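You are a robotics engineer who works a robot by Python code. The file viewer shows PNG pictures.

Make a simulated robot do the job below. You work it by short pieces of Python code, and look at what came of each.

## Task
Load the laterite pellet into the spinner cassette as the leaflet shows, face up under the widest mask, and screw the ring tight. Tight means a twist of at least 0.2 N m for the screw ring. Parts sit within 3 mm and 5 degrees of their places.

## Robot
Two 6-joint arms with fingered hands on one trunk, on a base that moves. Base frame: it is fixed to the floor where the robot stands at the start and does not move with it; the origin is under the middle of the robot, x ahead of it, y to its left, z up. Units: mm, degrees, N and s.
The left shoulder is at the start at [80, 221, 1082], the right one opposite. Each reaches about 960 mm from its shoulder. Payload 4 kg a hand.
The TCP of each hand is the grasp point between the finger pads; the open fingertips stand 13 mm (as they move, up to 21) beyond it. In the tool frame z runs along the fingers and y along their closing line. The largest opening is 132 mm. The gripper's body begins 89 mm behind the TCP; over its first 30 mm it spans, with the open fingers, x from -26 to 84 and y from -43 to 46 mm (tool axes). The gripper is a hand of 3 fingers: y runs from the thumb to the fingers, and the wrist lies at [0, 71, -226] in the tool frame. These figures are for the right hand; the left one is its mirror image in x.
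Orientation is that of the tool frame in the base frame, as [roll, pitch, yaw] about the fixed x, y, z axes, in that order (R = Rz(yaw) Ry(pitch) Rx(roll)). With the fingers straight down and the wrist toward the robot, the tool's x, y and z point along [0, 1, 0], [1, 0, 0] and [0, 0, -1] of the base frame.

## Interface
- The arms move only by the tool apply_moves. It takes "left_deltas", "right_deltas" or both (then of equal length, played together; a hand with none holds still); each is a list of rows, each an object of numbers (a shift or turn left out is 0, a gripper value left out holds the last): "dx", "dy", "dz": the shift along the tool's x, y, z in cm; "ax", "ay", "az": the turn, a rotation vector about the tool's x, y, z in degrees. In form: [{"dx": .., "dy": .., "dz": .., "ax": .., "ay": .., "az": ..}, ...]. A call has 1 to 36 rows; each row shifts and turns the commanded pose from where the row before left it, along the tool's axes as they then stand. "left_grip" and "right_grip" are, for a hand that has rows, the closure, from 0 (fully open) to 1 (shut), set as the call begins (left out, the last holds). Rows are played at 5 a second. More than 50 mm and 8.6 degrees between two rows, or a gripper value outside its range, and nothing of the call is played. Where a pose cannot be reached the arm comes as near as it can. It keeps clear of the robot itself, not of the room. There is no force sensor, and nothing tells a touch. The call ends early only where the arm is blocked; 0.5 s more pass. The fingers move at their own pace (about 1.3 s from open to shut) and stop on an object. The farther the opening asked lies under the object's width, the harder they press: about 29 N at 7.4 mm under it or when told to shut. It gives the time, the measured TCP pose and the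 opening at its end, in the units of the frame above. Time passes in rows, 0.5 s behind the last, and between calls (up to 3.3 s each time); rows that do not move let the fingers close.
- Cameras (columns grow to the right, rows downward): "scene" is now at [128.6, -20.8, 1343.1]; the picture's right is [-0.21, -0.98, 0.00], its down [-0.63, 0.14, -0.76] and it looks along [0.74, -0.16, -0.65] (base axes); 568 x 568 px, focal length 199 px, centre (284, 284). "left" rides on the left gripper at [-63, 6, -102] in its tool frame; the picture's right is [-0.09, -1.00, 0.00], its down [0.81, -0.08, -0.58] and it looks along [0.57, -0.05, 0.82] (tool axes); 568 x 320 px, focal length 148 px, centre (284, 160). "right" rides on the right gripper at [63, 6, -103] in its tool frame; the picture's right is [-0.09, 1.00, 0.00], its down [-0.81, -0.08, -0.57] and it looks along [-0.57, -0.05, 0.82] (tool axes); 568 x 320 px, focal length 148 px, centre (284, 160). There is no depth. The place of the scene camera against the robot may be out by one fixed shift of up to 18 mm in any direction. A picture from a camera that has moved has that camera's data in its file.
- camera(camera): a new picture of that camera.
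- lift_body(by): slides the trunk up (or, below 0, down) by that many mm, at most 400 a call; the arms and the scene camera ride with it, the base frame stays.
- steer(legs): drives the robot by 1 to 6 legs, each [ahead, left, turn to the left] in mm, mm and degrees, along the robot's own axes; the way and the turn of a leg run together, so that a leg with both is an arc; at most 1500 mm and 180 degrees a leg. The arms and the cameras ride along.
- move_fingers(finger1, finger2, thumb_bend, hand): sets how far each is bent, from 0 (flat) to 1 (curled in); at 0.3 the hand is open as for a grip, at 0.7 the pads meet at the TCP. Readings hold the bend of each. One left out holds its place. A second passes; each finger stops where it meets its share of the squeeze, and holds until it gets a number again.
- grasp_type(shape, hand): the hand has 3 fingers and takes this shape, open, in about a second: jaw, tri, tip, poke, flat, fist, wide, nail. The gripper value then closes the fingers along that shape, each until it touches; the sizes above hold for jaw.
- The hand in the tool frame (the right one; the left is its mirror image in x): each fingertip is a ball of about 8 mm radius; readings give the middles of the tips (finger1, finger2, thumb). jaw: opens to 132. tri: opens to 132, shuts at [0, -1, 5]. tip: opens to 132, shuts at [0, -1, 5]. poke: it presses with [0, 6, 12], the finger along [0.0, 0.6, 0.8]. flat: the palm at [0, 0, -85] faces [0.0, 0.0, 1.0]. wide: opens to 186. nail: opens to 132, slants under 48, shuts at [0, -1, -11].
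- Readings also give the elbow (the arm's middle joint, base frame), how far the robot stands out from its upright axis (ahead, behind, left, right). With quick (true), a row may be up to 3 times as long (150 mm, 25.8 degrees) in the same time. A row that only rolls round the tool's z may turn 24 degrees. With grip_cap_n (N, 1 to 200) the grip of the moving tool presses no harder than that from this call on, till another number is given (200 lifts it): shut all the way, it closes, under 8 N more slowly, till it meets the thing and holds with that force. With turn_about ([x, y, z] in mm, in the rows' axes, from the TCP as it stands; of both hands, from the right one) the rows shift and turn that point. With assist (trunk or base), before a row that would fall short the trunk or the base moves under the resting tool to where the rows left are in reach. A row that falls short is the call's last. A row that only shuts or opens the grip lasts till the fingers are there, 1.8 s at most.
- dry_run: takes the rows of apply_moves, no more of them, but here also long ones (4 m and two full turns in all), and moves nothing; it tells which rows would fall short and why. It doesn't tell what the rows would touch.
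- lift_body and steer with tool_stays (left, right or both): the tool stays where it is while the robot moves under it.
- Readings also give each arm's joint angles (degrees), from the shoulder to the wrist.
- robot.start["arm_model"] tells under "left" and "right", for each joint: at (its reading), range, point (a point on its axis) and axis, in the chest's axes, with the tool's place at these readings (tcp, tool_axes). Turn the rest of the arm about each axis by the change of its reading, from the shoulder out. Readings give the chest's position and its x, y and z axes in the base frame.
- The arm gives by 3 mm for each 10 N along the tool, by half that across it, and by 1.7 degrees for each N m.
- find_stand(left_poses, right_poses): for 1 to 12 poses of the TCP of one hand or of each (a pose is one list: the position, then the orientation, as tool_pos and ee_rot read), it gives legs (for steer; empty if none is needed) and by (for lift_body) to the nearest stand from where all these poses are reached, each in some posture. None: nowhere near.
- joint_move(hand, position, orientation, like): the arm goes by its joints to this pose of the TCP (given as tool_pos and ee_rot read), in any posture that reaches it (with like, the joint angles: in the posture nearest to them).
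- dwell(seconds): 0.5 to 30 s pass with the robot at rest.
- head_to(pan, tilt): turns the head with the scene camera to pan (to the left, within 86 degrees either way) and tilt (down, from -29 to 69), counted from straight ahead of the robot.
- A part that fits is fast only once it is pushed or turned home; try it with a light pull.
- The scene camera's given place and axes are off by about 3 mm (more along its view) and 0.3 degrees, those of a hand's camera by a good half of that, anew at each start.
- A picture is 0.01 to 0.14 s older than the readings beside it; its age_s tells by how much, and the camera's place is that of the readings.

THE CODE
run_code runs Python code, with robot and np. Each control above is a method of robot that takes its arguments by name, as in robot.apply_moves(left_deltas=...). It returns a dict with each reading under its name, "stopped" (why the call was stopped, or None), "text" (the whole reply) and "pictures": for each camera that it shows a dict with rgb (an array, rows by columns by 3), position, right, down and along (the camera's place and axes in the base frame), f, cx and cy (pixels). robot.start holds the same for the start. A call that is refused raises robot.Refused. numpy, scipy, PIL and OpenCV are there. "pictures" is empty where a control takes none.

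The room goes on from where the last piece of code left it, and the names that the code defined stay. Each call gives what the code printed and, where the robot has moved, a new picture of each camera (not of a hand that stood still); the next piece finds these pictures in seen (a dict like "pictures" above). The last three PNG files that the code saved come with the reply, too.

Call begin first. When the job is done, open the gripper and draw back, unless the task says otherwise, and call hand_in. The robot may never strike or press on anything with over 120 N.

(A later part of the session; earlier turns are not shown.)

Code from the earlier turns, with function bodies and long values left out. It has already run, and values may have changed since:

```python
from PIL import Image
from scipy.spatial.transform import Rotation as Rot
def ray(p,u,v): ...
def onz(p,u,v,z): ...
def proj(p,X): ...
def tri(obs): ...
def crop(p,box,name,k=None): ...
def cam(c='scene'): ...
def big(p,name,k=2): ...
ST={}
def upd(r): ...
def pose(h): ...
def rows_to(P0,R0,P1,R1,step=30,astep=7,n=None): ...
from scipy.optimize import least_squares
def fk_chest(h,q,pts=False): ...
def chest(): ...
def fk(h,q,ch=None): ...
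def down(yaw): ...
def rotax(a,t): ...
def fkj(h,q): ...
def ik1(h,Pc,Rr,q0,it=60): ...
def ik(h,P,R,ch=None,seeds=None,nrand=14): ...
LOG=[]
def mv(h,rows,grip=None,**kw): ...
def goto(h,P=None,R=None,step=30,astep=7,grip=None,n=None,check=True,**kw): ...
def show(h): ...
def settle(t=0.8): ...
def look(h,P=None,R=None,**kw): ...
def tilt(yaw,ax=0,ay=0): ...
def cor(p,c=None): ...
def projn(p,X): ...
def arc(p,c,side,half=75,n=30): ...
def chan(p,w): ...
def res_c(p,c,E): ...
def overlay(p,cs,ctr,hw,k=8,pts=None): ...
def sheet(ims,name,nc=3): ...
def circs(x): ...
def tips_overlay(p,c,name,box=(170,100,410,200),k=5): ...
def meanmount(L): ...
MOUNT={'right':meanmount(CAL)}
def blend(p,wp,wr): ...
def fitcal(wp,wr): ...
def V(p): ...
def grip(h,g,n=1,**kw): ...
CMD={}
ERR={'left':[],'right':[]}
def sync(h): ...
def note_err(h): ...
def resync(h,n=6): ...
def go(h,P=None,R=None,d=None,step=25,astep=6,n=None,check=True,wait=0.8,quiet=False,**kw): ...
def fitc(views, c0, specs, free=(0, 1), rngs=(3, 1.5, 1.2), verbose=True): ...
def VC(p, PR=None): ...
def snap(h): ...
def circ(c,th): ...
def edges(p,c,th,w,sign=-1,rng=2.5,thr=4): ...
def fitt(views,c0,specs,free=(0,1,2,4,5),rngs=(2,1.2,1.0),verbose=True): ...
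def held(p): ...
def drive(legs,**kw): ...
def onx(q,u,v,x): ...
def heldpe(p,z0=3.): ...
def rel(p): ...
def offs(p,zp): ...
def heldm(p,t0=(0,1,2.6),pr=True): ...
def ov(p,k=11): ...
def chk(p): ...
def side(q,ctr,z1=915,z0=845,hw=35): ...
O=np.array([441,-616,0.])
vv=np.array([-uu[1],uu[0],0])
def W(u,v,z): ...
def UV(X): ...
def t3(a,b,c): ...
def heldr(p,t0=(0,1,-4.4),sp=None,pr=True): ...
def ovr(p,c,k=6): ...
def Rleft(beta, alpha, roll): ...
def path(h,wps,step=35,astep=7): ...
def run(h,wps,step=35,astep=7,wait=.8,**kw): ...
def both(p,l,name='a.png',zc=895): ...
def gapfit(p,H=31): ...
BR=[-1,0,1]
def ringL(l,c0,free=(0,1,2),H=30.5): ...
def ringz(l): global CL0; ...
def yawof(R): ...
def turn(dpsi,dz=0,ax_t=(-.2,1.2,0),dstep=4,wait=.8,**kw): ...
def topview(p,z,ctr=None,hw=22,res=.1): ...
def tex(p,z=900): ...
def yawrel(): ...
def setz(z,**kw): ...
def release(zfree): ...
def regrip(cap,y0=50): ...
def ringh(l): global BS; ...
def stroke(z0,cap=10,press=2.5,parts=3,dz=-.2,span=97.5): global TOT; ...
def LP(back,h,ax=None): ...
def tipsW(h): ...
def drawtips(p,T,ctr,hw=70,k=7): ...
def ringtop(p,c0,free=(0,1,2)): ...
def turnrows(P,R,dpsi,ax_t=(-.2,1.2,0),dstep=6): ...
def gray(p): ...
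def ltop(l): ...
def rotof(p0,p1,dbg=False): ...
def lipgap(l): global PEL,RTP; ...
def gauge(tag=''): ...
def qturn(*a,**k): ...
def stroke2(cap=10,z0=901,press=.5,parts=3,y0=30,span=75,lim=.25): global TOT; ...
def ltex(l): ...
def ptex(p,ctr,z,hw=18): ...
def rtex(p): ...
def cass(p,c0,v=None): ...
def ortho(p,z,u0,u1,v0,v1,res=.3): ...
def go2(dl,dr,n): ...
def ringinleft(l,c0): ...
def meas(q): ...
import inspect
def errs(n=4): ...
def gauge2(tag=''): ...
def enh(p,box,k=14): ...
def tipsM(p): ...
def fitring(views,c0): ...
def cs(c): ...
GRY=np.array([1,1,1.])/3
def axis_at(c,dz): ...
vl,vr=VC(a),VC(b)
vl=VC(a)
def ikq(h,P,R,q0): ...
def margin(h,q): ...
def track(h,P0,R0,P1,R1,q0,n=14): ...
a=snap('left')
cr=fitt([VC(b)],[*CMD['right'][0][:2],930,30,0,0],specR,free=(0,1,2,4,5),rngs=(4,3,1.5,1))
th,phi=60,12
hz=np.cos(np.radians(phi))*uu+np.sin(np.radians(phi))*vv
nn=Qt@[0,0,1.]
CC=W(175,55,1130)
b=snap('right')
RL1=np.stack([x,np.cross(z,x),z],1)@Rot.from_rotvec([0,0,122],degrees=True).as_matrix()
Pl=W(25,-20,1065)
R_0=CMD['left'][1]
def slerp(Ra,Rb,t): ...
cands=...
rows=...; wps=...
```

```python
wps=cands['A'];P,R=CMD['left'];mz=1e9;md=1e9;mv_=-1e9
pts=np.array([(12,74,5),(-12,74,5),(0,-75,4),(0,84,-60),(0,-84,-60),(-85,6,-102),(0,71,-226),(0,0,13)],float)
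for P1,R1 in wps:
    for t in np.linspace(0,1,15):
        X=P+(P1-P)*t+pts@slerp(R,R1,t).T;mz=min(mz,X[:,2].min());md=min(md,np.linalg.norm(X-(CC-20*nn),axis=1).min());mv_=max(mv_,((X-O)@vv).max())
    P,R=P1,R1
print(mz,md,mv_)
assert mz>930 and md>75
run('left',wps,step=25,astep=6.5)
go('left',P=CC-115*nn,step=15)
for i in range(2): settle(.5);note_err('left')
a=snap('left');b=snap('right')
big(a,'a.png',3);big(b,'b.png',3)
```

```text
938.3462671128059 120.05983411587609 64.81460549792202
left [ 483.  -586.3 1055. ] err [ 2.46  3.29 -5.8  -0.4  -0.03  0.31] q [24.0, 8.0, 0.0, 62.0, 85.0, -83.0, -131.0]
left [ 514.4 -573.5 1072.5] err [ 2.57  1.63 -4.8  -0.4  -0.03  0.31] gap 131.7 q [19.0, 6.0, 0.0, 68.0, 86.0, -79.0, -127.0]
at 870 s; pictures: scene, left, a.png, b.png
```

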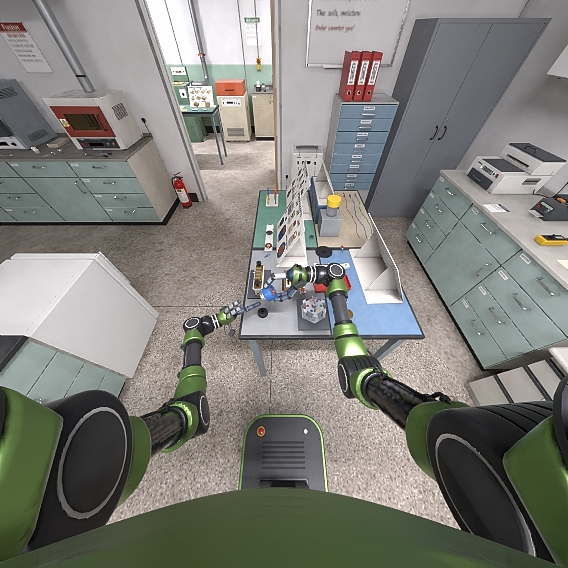

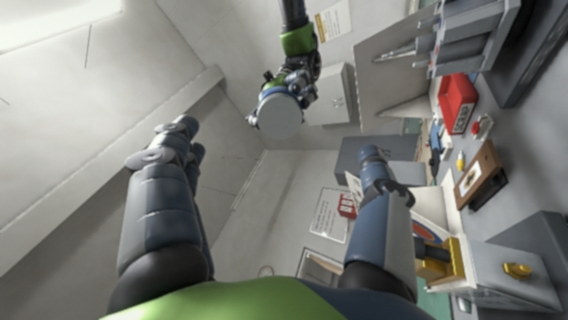

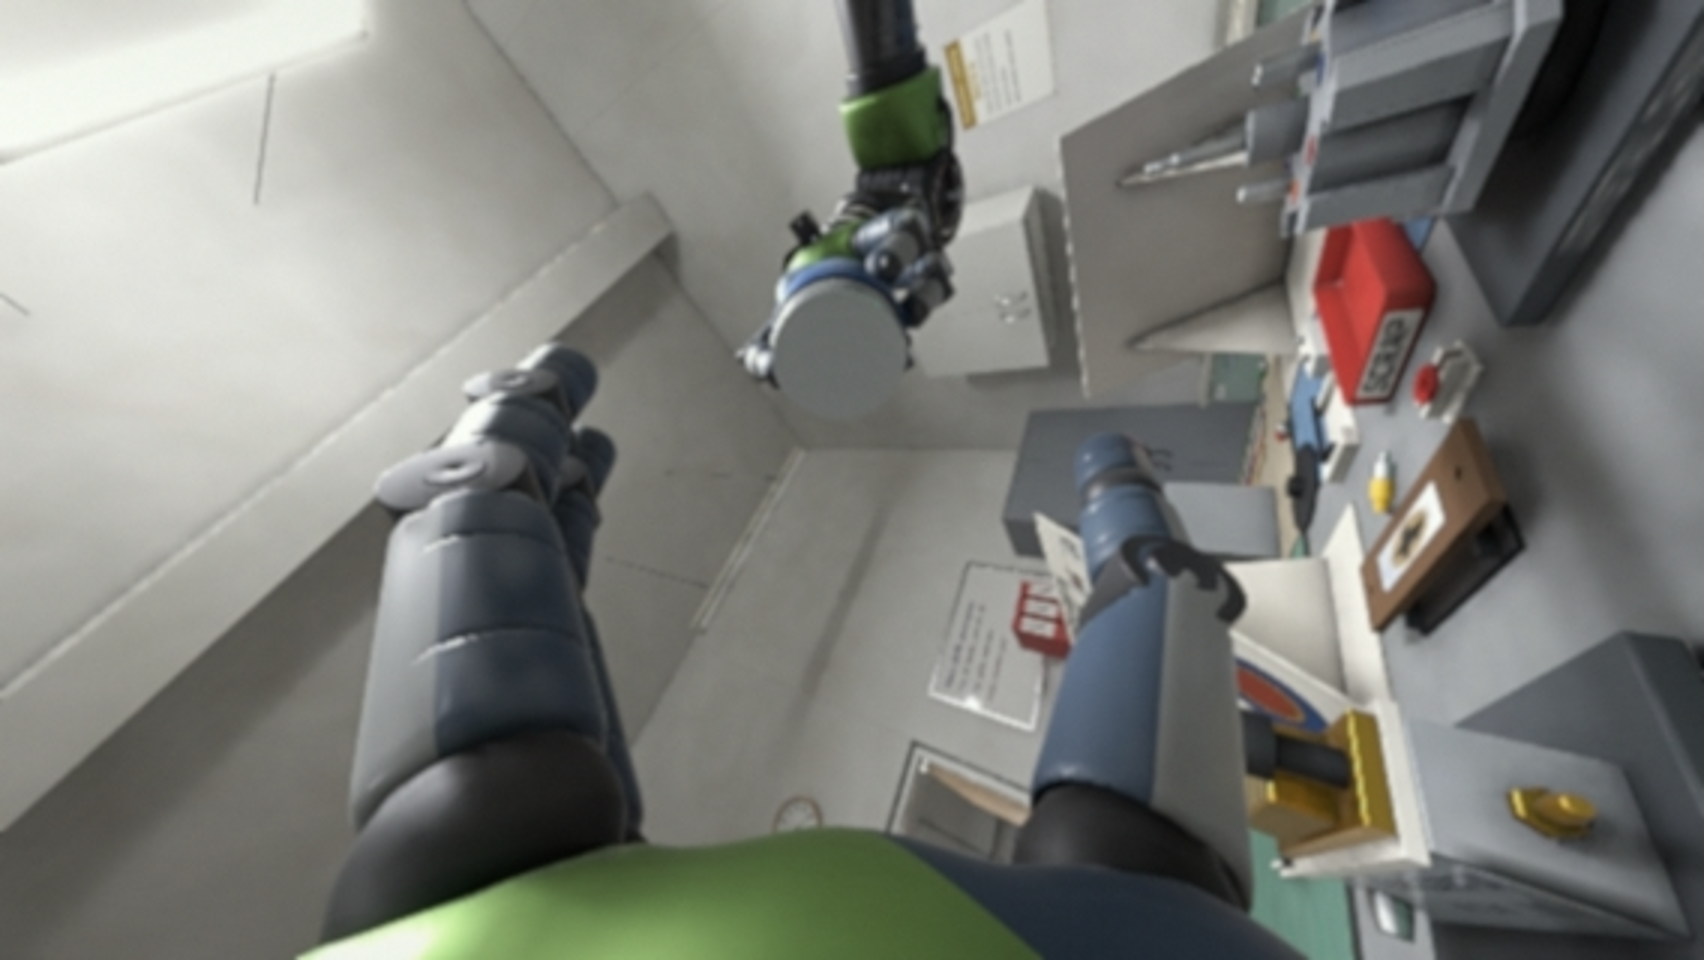

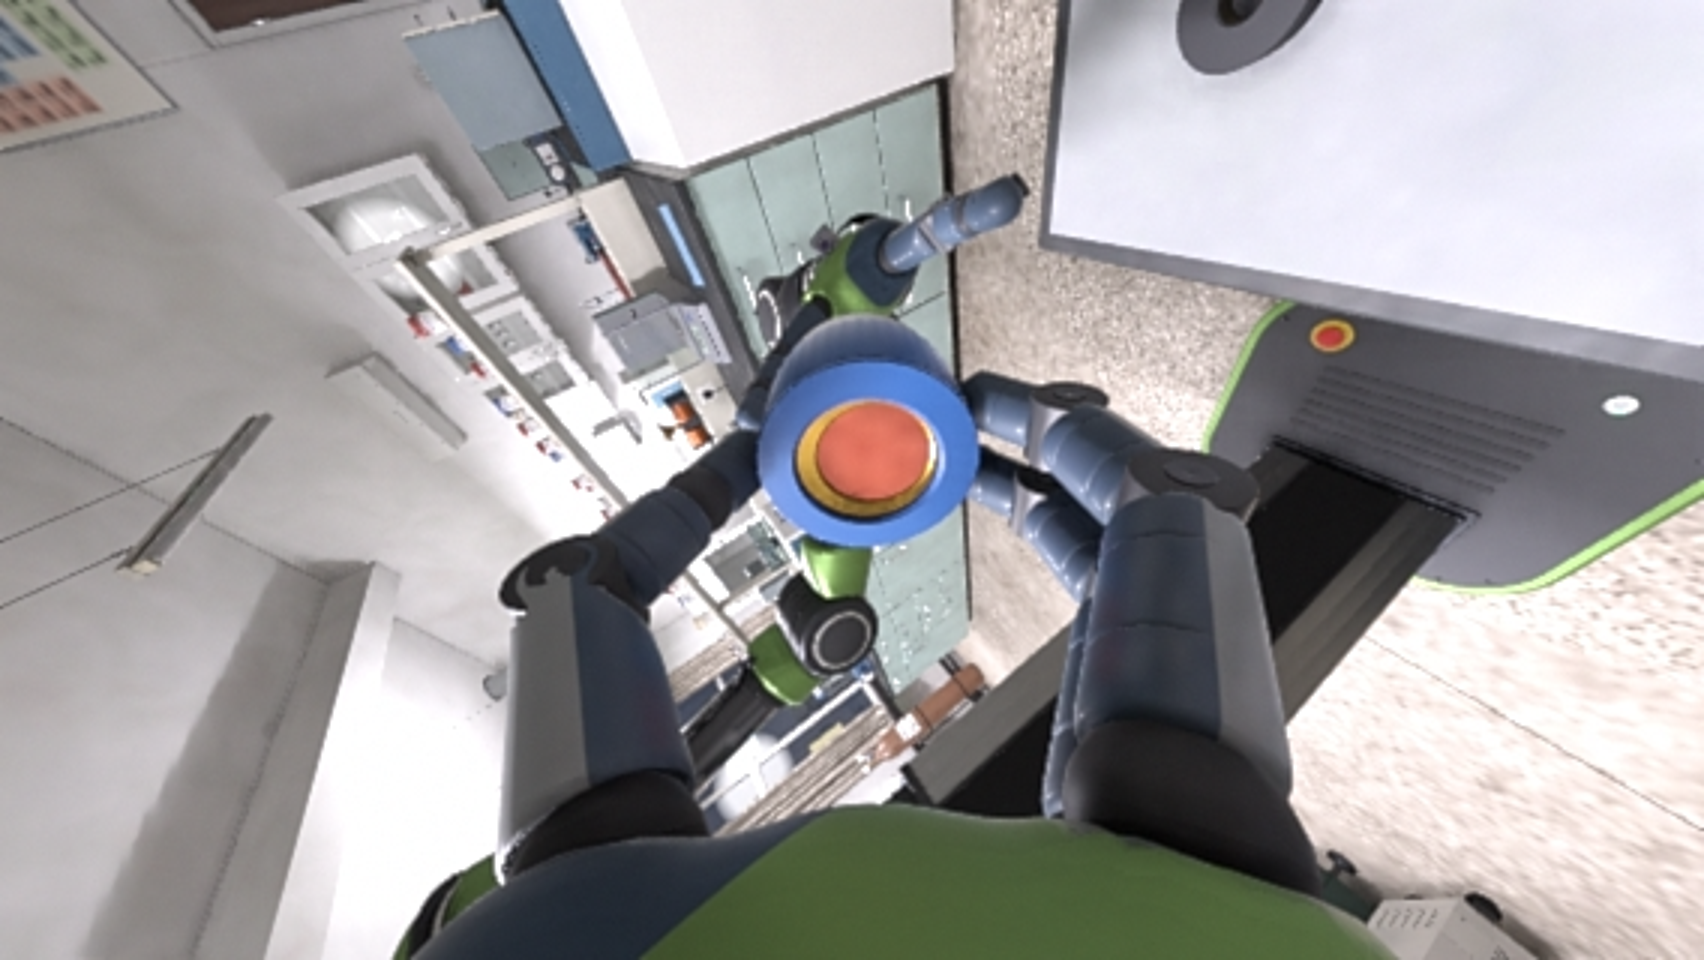

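```python
rs=[p for p in LOG if p['h']=='right'][-4:]
ims=[Image.fromarray(p['rgb']).crop((246,108,332,190)).resize((86*11,82*11),Image.BICUBIC) for p in rs]
sheet(ims,'a.png',2)
```

```text
at 870 s; pictures: a.png
```

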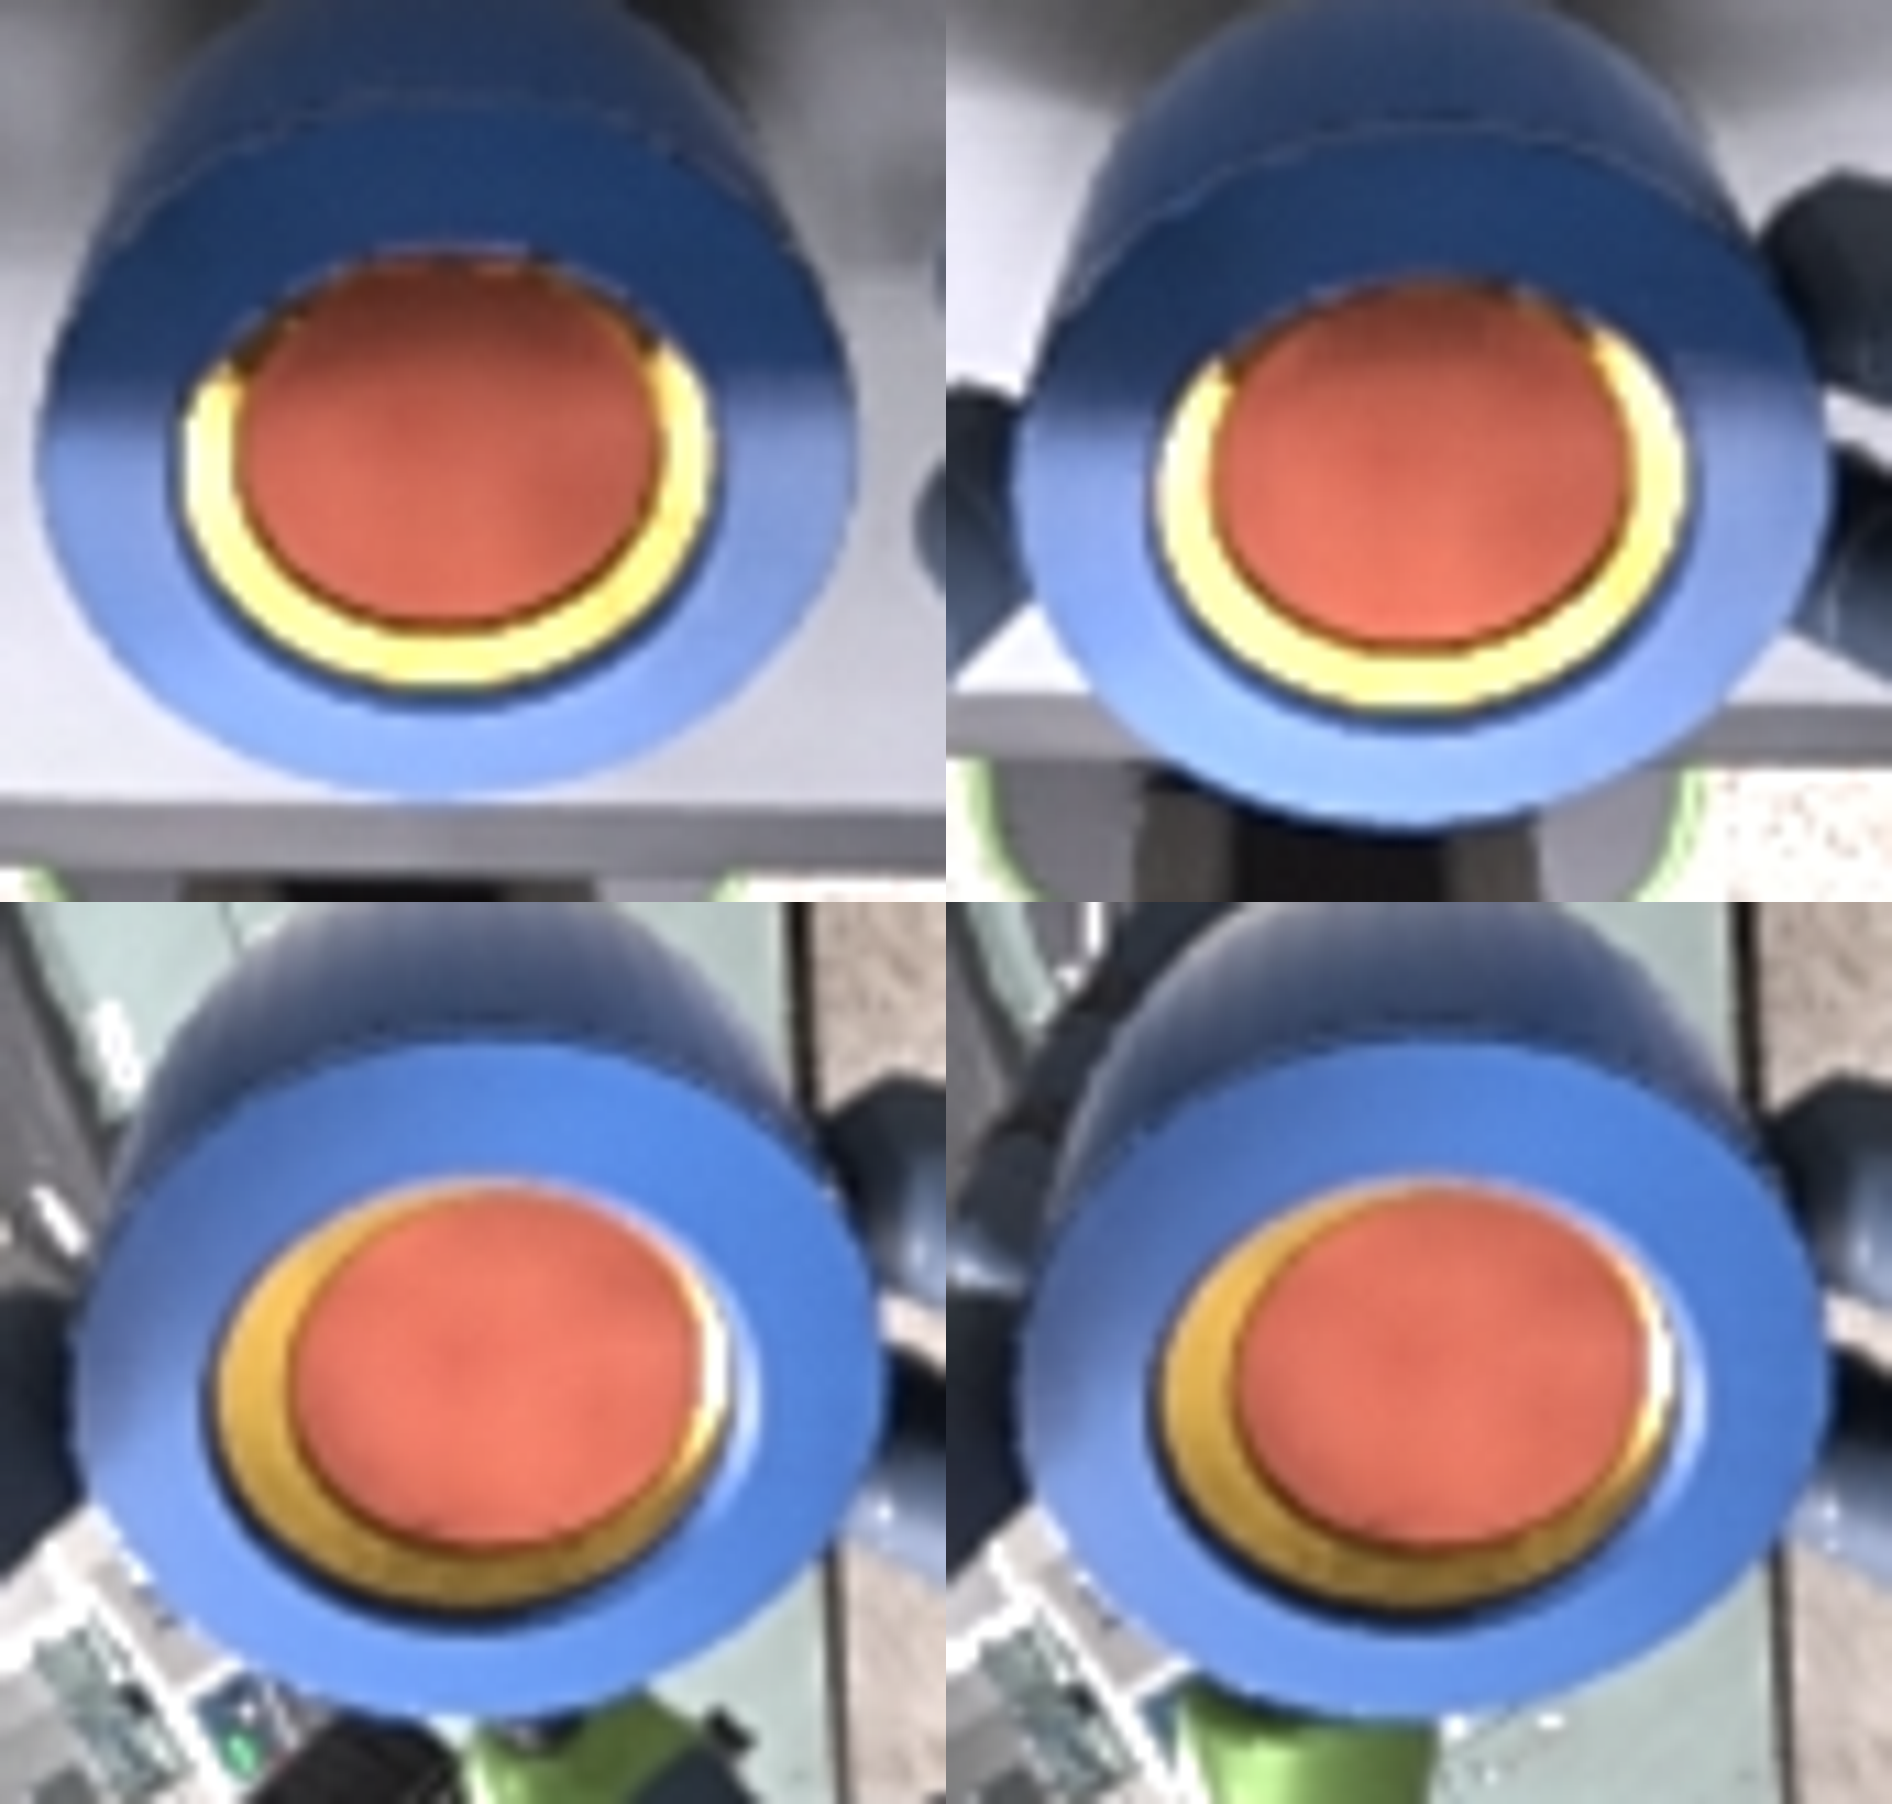

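```python
resync('left',4)
for i in range(2): settle(.5);note_err('right')
print(np.round(ERR['right'][-3:],1))
rv=np.cross([0,0,1],hz)*th
P,R=CMD['right'];c0=[*(P+R@np.array([.5,1.5,-6.5])),30,rv[0],rv[1]]
b=snap('right')
specR2=[(0,29.7,'far',70,BR,-1,6),(0,29.7,'near',60,GRY,-1,4),(0,19.8,'near',60,BR,1,8),(-31.5,30,'near',50,BR,-1,4)]
cr=fitt([VC(b)],c0,specR2,free=(0,1,2),rngs=(4,3,1.5,1))
print('in right tool',((cr[:3]-P)@R).round(1))
Bc=axis_at(cr,-46.5);print('base bottom',Bc.round(1),'in left tool',((Bc-CMD['left'][0])@CMD['left'][1]).round(1), 'axis in left tool',(nn@CMD['left'][1]).round(3))
grip('left',.3,4)
go('left',P=Bc-35*nn,step=12)
a=snap('left');b=snap('right')
sheet([overlay(VC(a),cs(cr),axis_at(cr,-35),68,7),overlay(VC(b),cs(cr),axis_at(cr,-15),68,7)],'a.png',2)
print(ST['left_fingertips'])
```

```text
resync [ 2.55  2.04 -5.05 -0.4  -0.03  0.31]
[[-1.3  1.6  0.3 -0.2  0.1 -0. ]
 [-1.4  1.7  0.8 -0.2  0.1  0.2]
 [-1.4  1.7  0.8 -0.2  0.1 -0. ]]
Traceback (most recent call last):
  File "code128", line 8, in <module>
    cr=fitt([VC(b)],c0,specR2,free=(0,1,2),rngs=(4,3,1.5,1))
             ~~^^^
  File "code24", line 4, in VC
    P,R=PR if PR is not None else p['cmd'];q=dict(p);q['P']=P;q['R']=R;return cor(blend(q,1,1))
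                                                                              ~~~^^^^^^^^^^^^^^
  File "code18", line 6, in cor
    c=CC[p['h']] if c is None else c
      ~~^^^^^^^^
IndexError: only integers, slices (`:`), ellipsis (`...`), numpy.newaxis (`None`) and integer or boolean arrays are valid indices
at 871 s; pictures: scene
```

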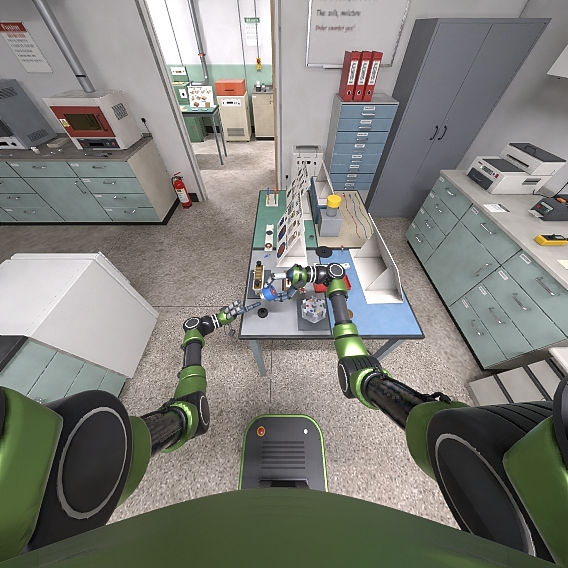

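```python
CPOS=CC.copy()
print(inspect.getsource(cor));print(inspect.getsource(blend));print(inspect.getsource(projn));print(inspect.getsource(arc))
print([k for k in vl.keys()],vl['h'],vr['h'])
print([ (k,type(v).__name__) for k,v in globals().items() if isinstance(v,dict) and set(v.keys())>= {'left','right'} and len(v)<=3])
```

```text
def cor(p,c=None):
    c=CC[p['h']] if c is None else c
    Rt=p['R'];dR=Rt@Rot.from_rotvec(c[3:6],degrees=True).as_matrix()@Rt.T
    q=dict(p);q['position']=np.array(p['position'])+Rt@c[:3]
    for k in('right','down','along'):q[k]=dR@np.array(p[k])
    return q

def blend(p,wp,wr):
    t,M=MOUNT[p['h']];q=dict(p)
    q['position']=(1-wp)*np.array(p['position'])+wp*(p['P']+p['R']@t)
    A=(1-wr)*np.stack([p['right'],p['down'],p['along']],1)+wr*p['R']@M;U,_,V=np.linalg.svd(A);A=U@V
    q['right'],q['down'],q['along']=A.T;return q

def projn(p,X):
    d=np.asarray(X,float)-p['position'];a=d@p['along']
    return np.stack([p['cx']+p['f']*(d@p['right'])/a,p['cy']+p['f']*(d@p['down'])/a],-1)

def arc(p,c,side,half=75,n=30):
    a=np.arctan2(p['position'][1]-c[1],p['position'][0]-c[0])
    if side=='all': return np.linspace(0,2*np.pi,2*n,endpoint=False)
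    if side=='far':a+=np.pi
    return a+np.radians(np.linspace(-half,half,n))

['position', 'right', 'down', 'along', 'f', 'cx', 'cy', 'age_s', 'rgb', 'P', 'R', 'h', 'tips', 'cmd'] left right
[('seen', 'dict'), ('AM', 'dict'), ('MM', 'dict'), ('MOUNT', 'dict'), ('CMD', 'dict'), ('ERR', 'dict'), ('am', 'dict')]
at 871 s; pictures: none, as the robot has not moved
```

```python
CC={}
for v in (vl,vr):
    t_,M=MOUNT[v['h']];Rt=v['R'];U_,_,V_=np.linalg.svd(Rt@M);A0=U_@V_
    dR=np.stack([v['right'],v['down'],v['along']],1)@A0.T
    CC[v['h']]=np.r_[Rt.T@(v['position']-v['P'])-t_,Rot.from_matrix(Rt.T@dR@Rt).as_rotvec(degrees=True)]
print(CC)
P,R=CMD['right']
cr=fitt([VC(b)],c0,specR2,free=(0,1,2),rngs=(4,3,1.5,1))
print('in right tool',((cr[:3]-P)@R).round(1))
Bc=axis_at(cr,-46.5)+np.array([-1.4,1.7,.6]);print('base bottom',Bc.round(1),'in left tool',((Bc-CMD['left'][0])@CMD['left'][1]).round(1), 'axis in left tool',(nn@CMD['left'][1]).round(3))
grip('left',.3,4)
go('left',P=Bc-35*nn,step=12)
a=snap('left');b=snap('right')
sheet([overlay(VC(a),cs(cr+[-1.4,1.7,.6,0,0,0]),axis_at(cr,-35),68,7),overlay(VC(b),cs(cr),axis_at(cr,-15),68,7)],'a.png',2)
print(ST['left_fingertips'])
```

```text
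{'left': array([-0., -0., -0.,  0.,  0.,  0.]), 'right': array([ 3.37516007, -1.4199331 , -3.25040695, -0.06896034,  0.08914723,  0.08497194])}
fit [ 614.28 -541.32 1130.26   30.    -18.74   57.  ] n [30, 29, 24, 16] med 0.18
in right tool [-0.   2.6 -4.7]
base bottom [ 574.6 -552.2 1107.6] in left tool [ 1.7  4.2 72.7] axis in left tool [-0.007  0.005  1.   ]
left [ 545.8 -561.7 1090.1] err [ 2.27  0.86  0.49 -0.   -0.   -0.  ] gap 91.1 q [15.0, 5.0, 0.0, 74.0, 86.0, -75.0, -122.0]
[[-11.6, 53.5, 5.0], [11.7, 54.1, 5.3], [0.0, -55.3, 4.3]]
at 874 s; pictures: scene, left, a.png
```

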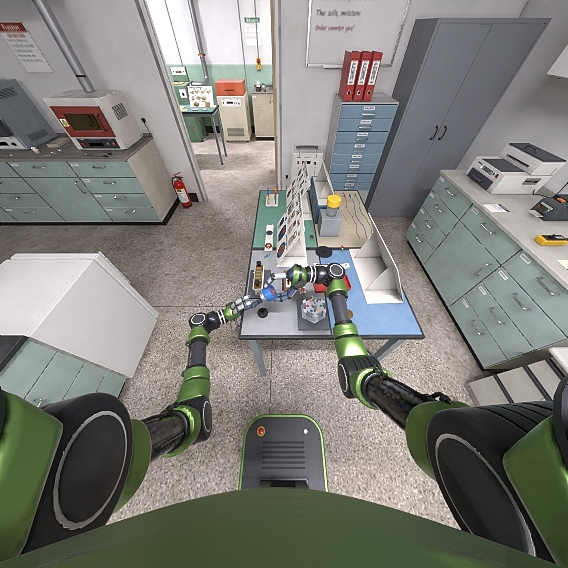

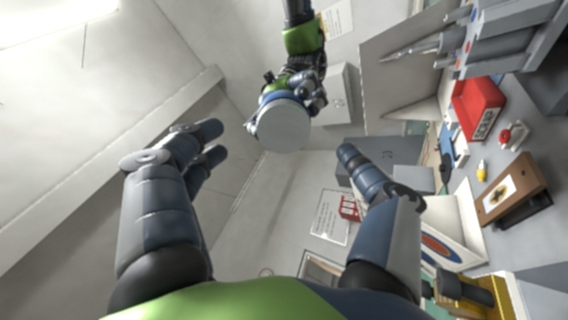

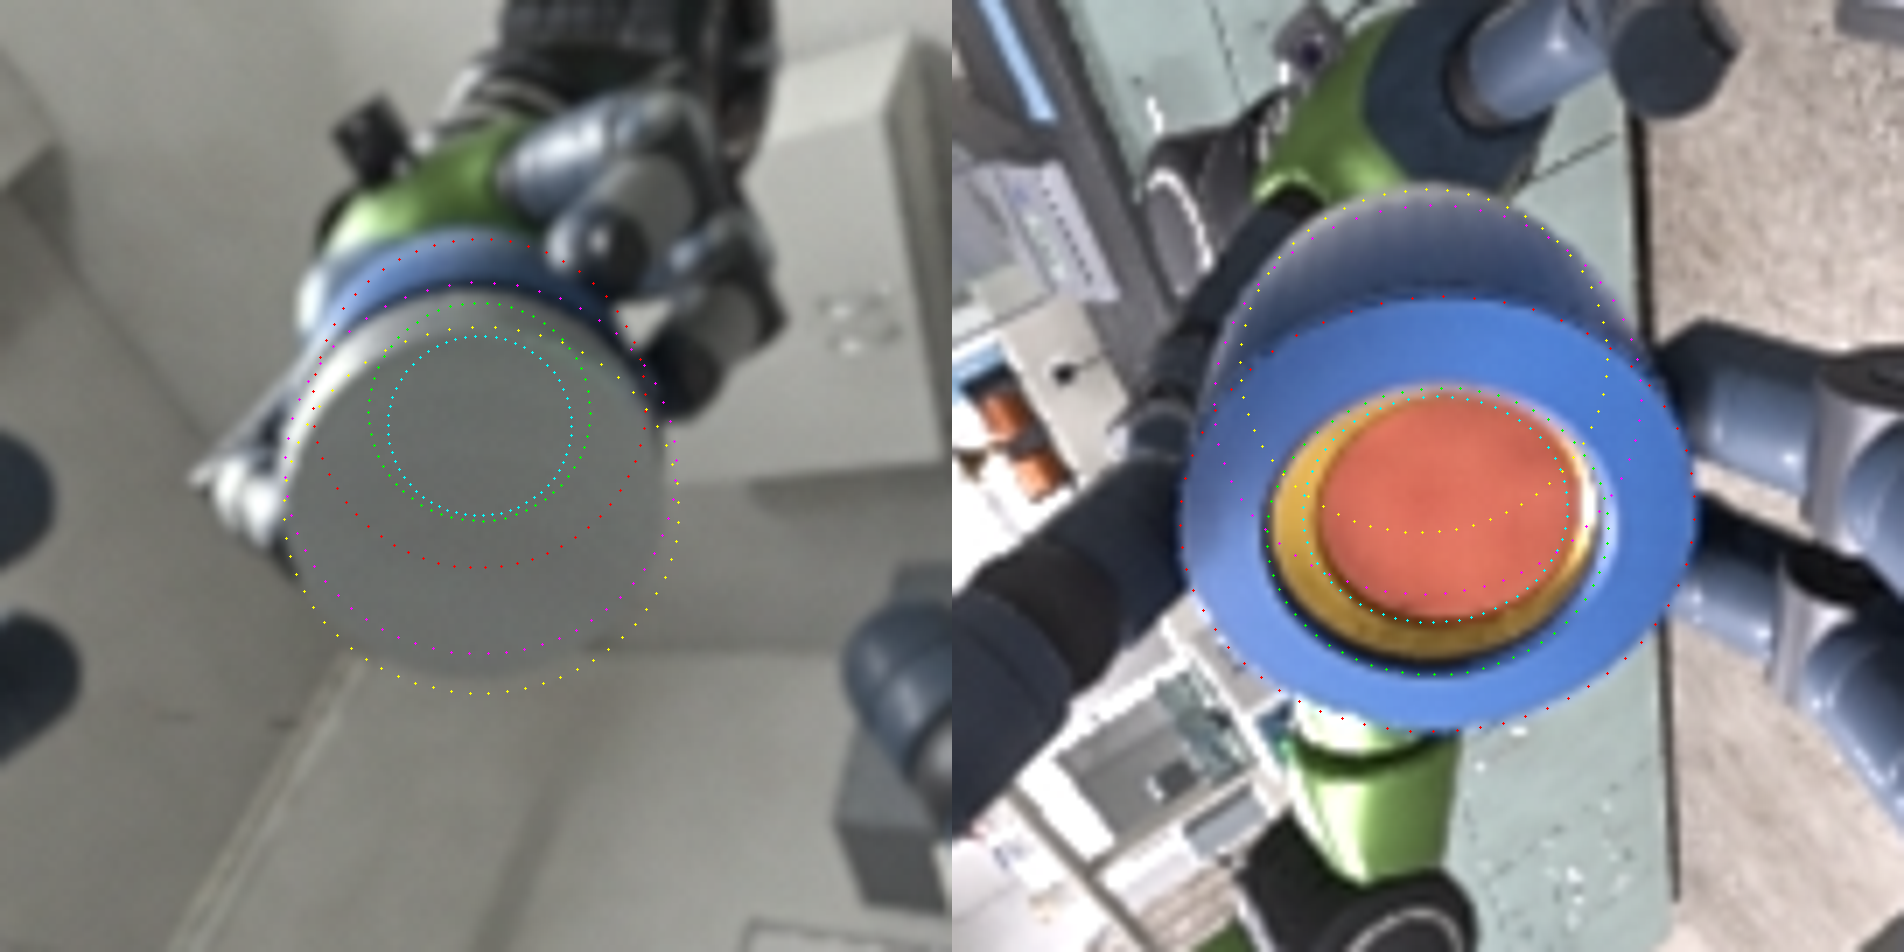

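```python
resync('right',3)
def relLR():
    PL_,RL_=pose('left');PR_,RR_=pose('right')
    return ((PR_+RR_@np.array([0,1.3,41.2]))-PL_)@RL_
def basefit(a,c0):
    v=VC(a)
    return fitt([v],c0,[(-46.5,28,'all',0,GRY,1,1.5)],free=(0,1,2),rngs=(4,3,1.5,1))
E=[]
for i in range(3):
    go('left',d=7*nn,quiet=True);a=snap('left');P,R=CMD['left']
    cl=basefit(a,cr+[-1.4,1.7,.6,0,0,0])
    print('cam',((axis_at(cl,-46.5)-P)@R).round(1),'readings',relLR().round(1),'cmd',((CMD['right'][0]+CMD['right'][1]@np.array([0,1.3,41.2])-P)@R).round(1),'Lerr',(ERR['left'][-1][:3]@R).round(1))
b=snap('right')
sheet([overlay(VC(a),cs(cl)[3:],axis_at(cl,-35),68,7),overlay(VC(b),[],axis_at(cr,-15),68,7)],'a.png',2)
```

```text
resync [-1.4   1.69  0.63 -0.15  0.13  0.02]
fit [ 617.23 -536.35 1135.57   30.    -18.74   57.  ] n [40] med 0.08
cam [ 2.   0.8 34.8] readings [ 0.9  1.3 27. ] cmd [ 0.3  0.7 28.6] Lerr [-0.6 -0.4  1.7]
fit [ 617.09 -536.82 1136.14   30.    -18.74   57.  ] n [44] med 0.13
cam [ 2.   1.5 27.9] readings [-0.1  1.9 21. ] cmd [ 0.4  0.7 21.6] Lerr [ 0.5 -1.2  0.7]
fit [ 616.19 -538.23 1136.04   30.    -18.74   57.  ] n [49] med 0.15
cam [ 1.3  2.4 19.7] readings [ 0.1  1.6 12.9] cmd [ 0.4  0.7 14.6] Lerr [ 0.4 -0.9  1.9]
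at 879 s; pictures: scene, left, a.png
```

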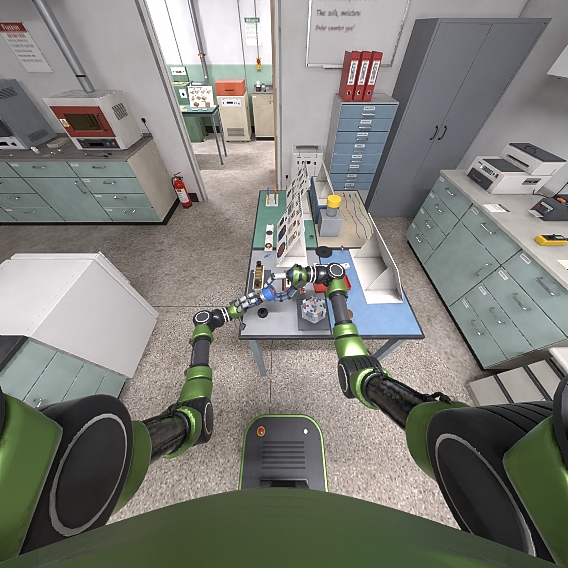

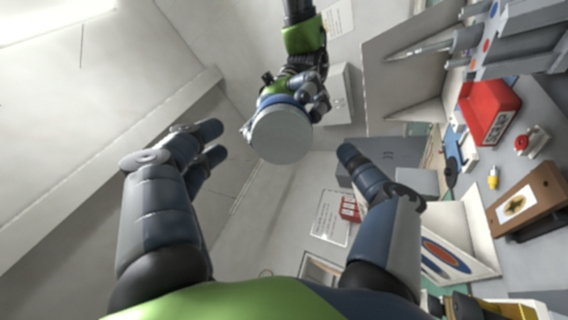

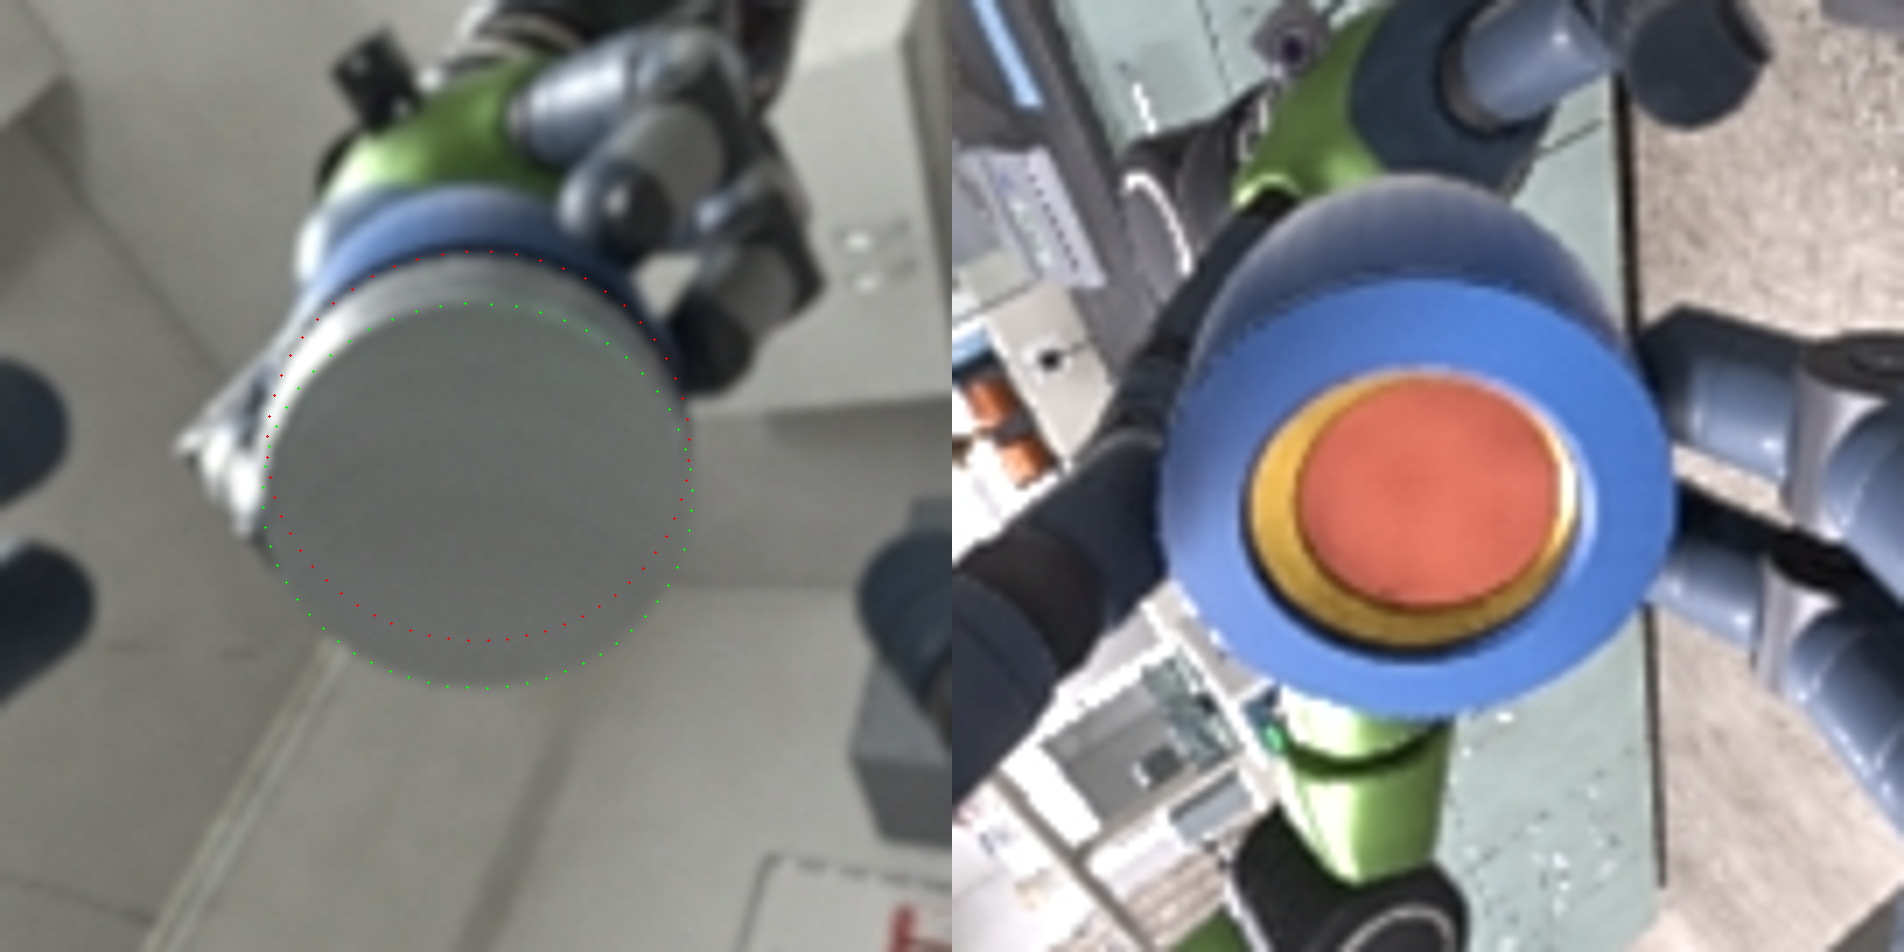

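```python
P,R=CMD['left']
go('left',P=P+R@np.array([.4,.5,14.4]),step=5,quiet=True)
grip('left',.44,3)
print('readings',relLR().round(1));errs(1)
Lfree=snap('left');Rfree=snap('right')
grip('left',1,1,grip_cap_n=32);grip('left',1,4)
errs(2)
def tipcircle(h):
    T=np.array(ST[h+'_fingertips'])[:,:2];o=least_squares(lambda x:np.linalg.norm(T-x[:2],axis=1)-x[2],[0,0,30]);return o.x.round(1)
print('left',ST['left_finger_gap'],ST['left_fingertips'],tipcircle('left'),'right',tipcircle('right'),'readings',relLR().round(1))
a=snap('left');b=snap('right')
sheet([Image.fromarray(p['rgb']).crop((164,60,404,240)).resize((960,720),Image.BICUBIC) for p in (Lfree,a,Rfree,b)],'a.png',2)
```

```text
readings [-0.8 -1.5 -1.4]
L [ 0.41  0.23  2.57 -0.   -0.   -0.  ] R [ 0.17  0.03  0.17  0.1   0.02 -0.07] [[12.0, 45.0, 4.8], [0.2, -45.7, 4.6]] 51.4
L [ 1.51 -0.07  0.37  0.04  0.13  0.04] R [-0.13 -0.27  0.07 -0.08 -0.12 -0.15] [[11.8, 30.1, 5.2], [-0.3, -33.2, 3.2]] 51.6
left 47.2 [[-11.9, 30.9, 4.8], [11.8, 30.1, 5.2], [-0.3, -33.2, 3.2]] [-1.1 -0.2 33. ] right [ 1.4  1.3 34.6] readings [ 0.6  0.4 -1.4]
at 888 s; pictures: scene, left, a.png
```

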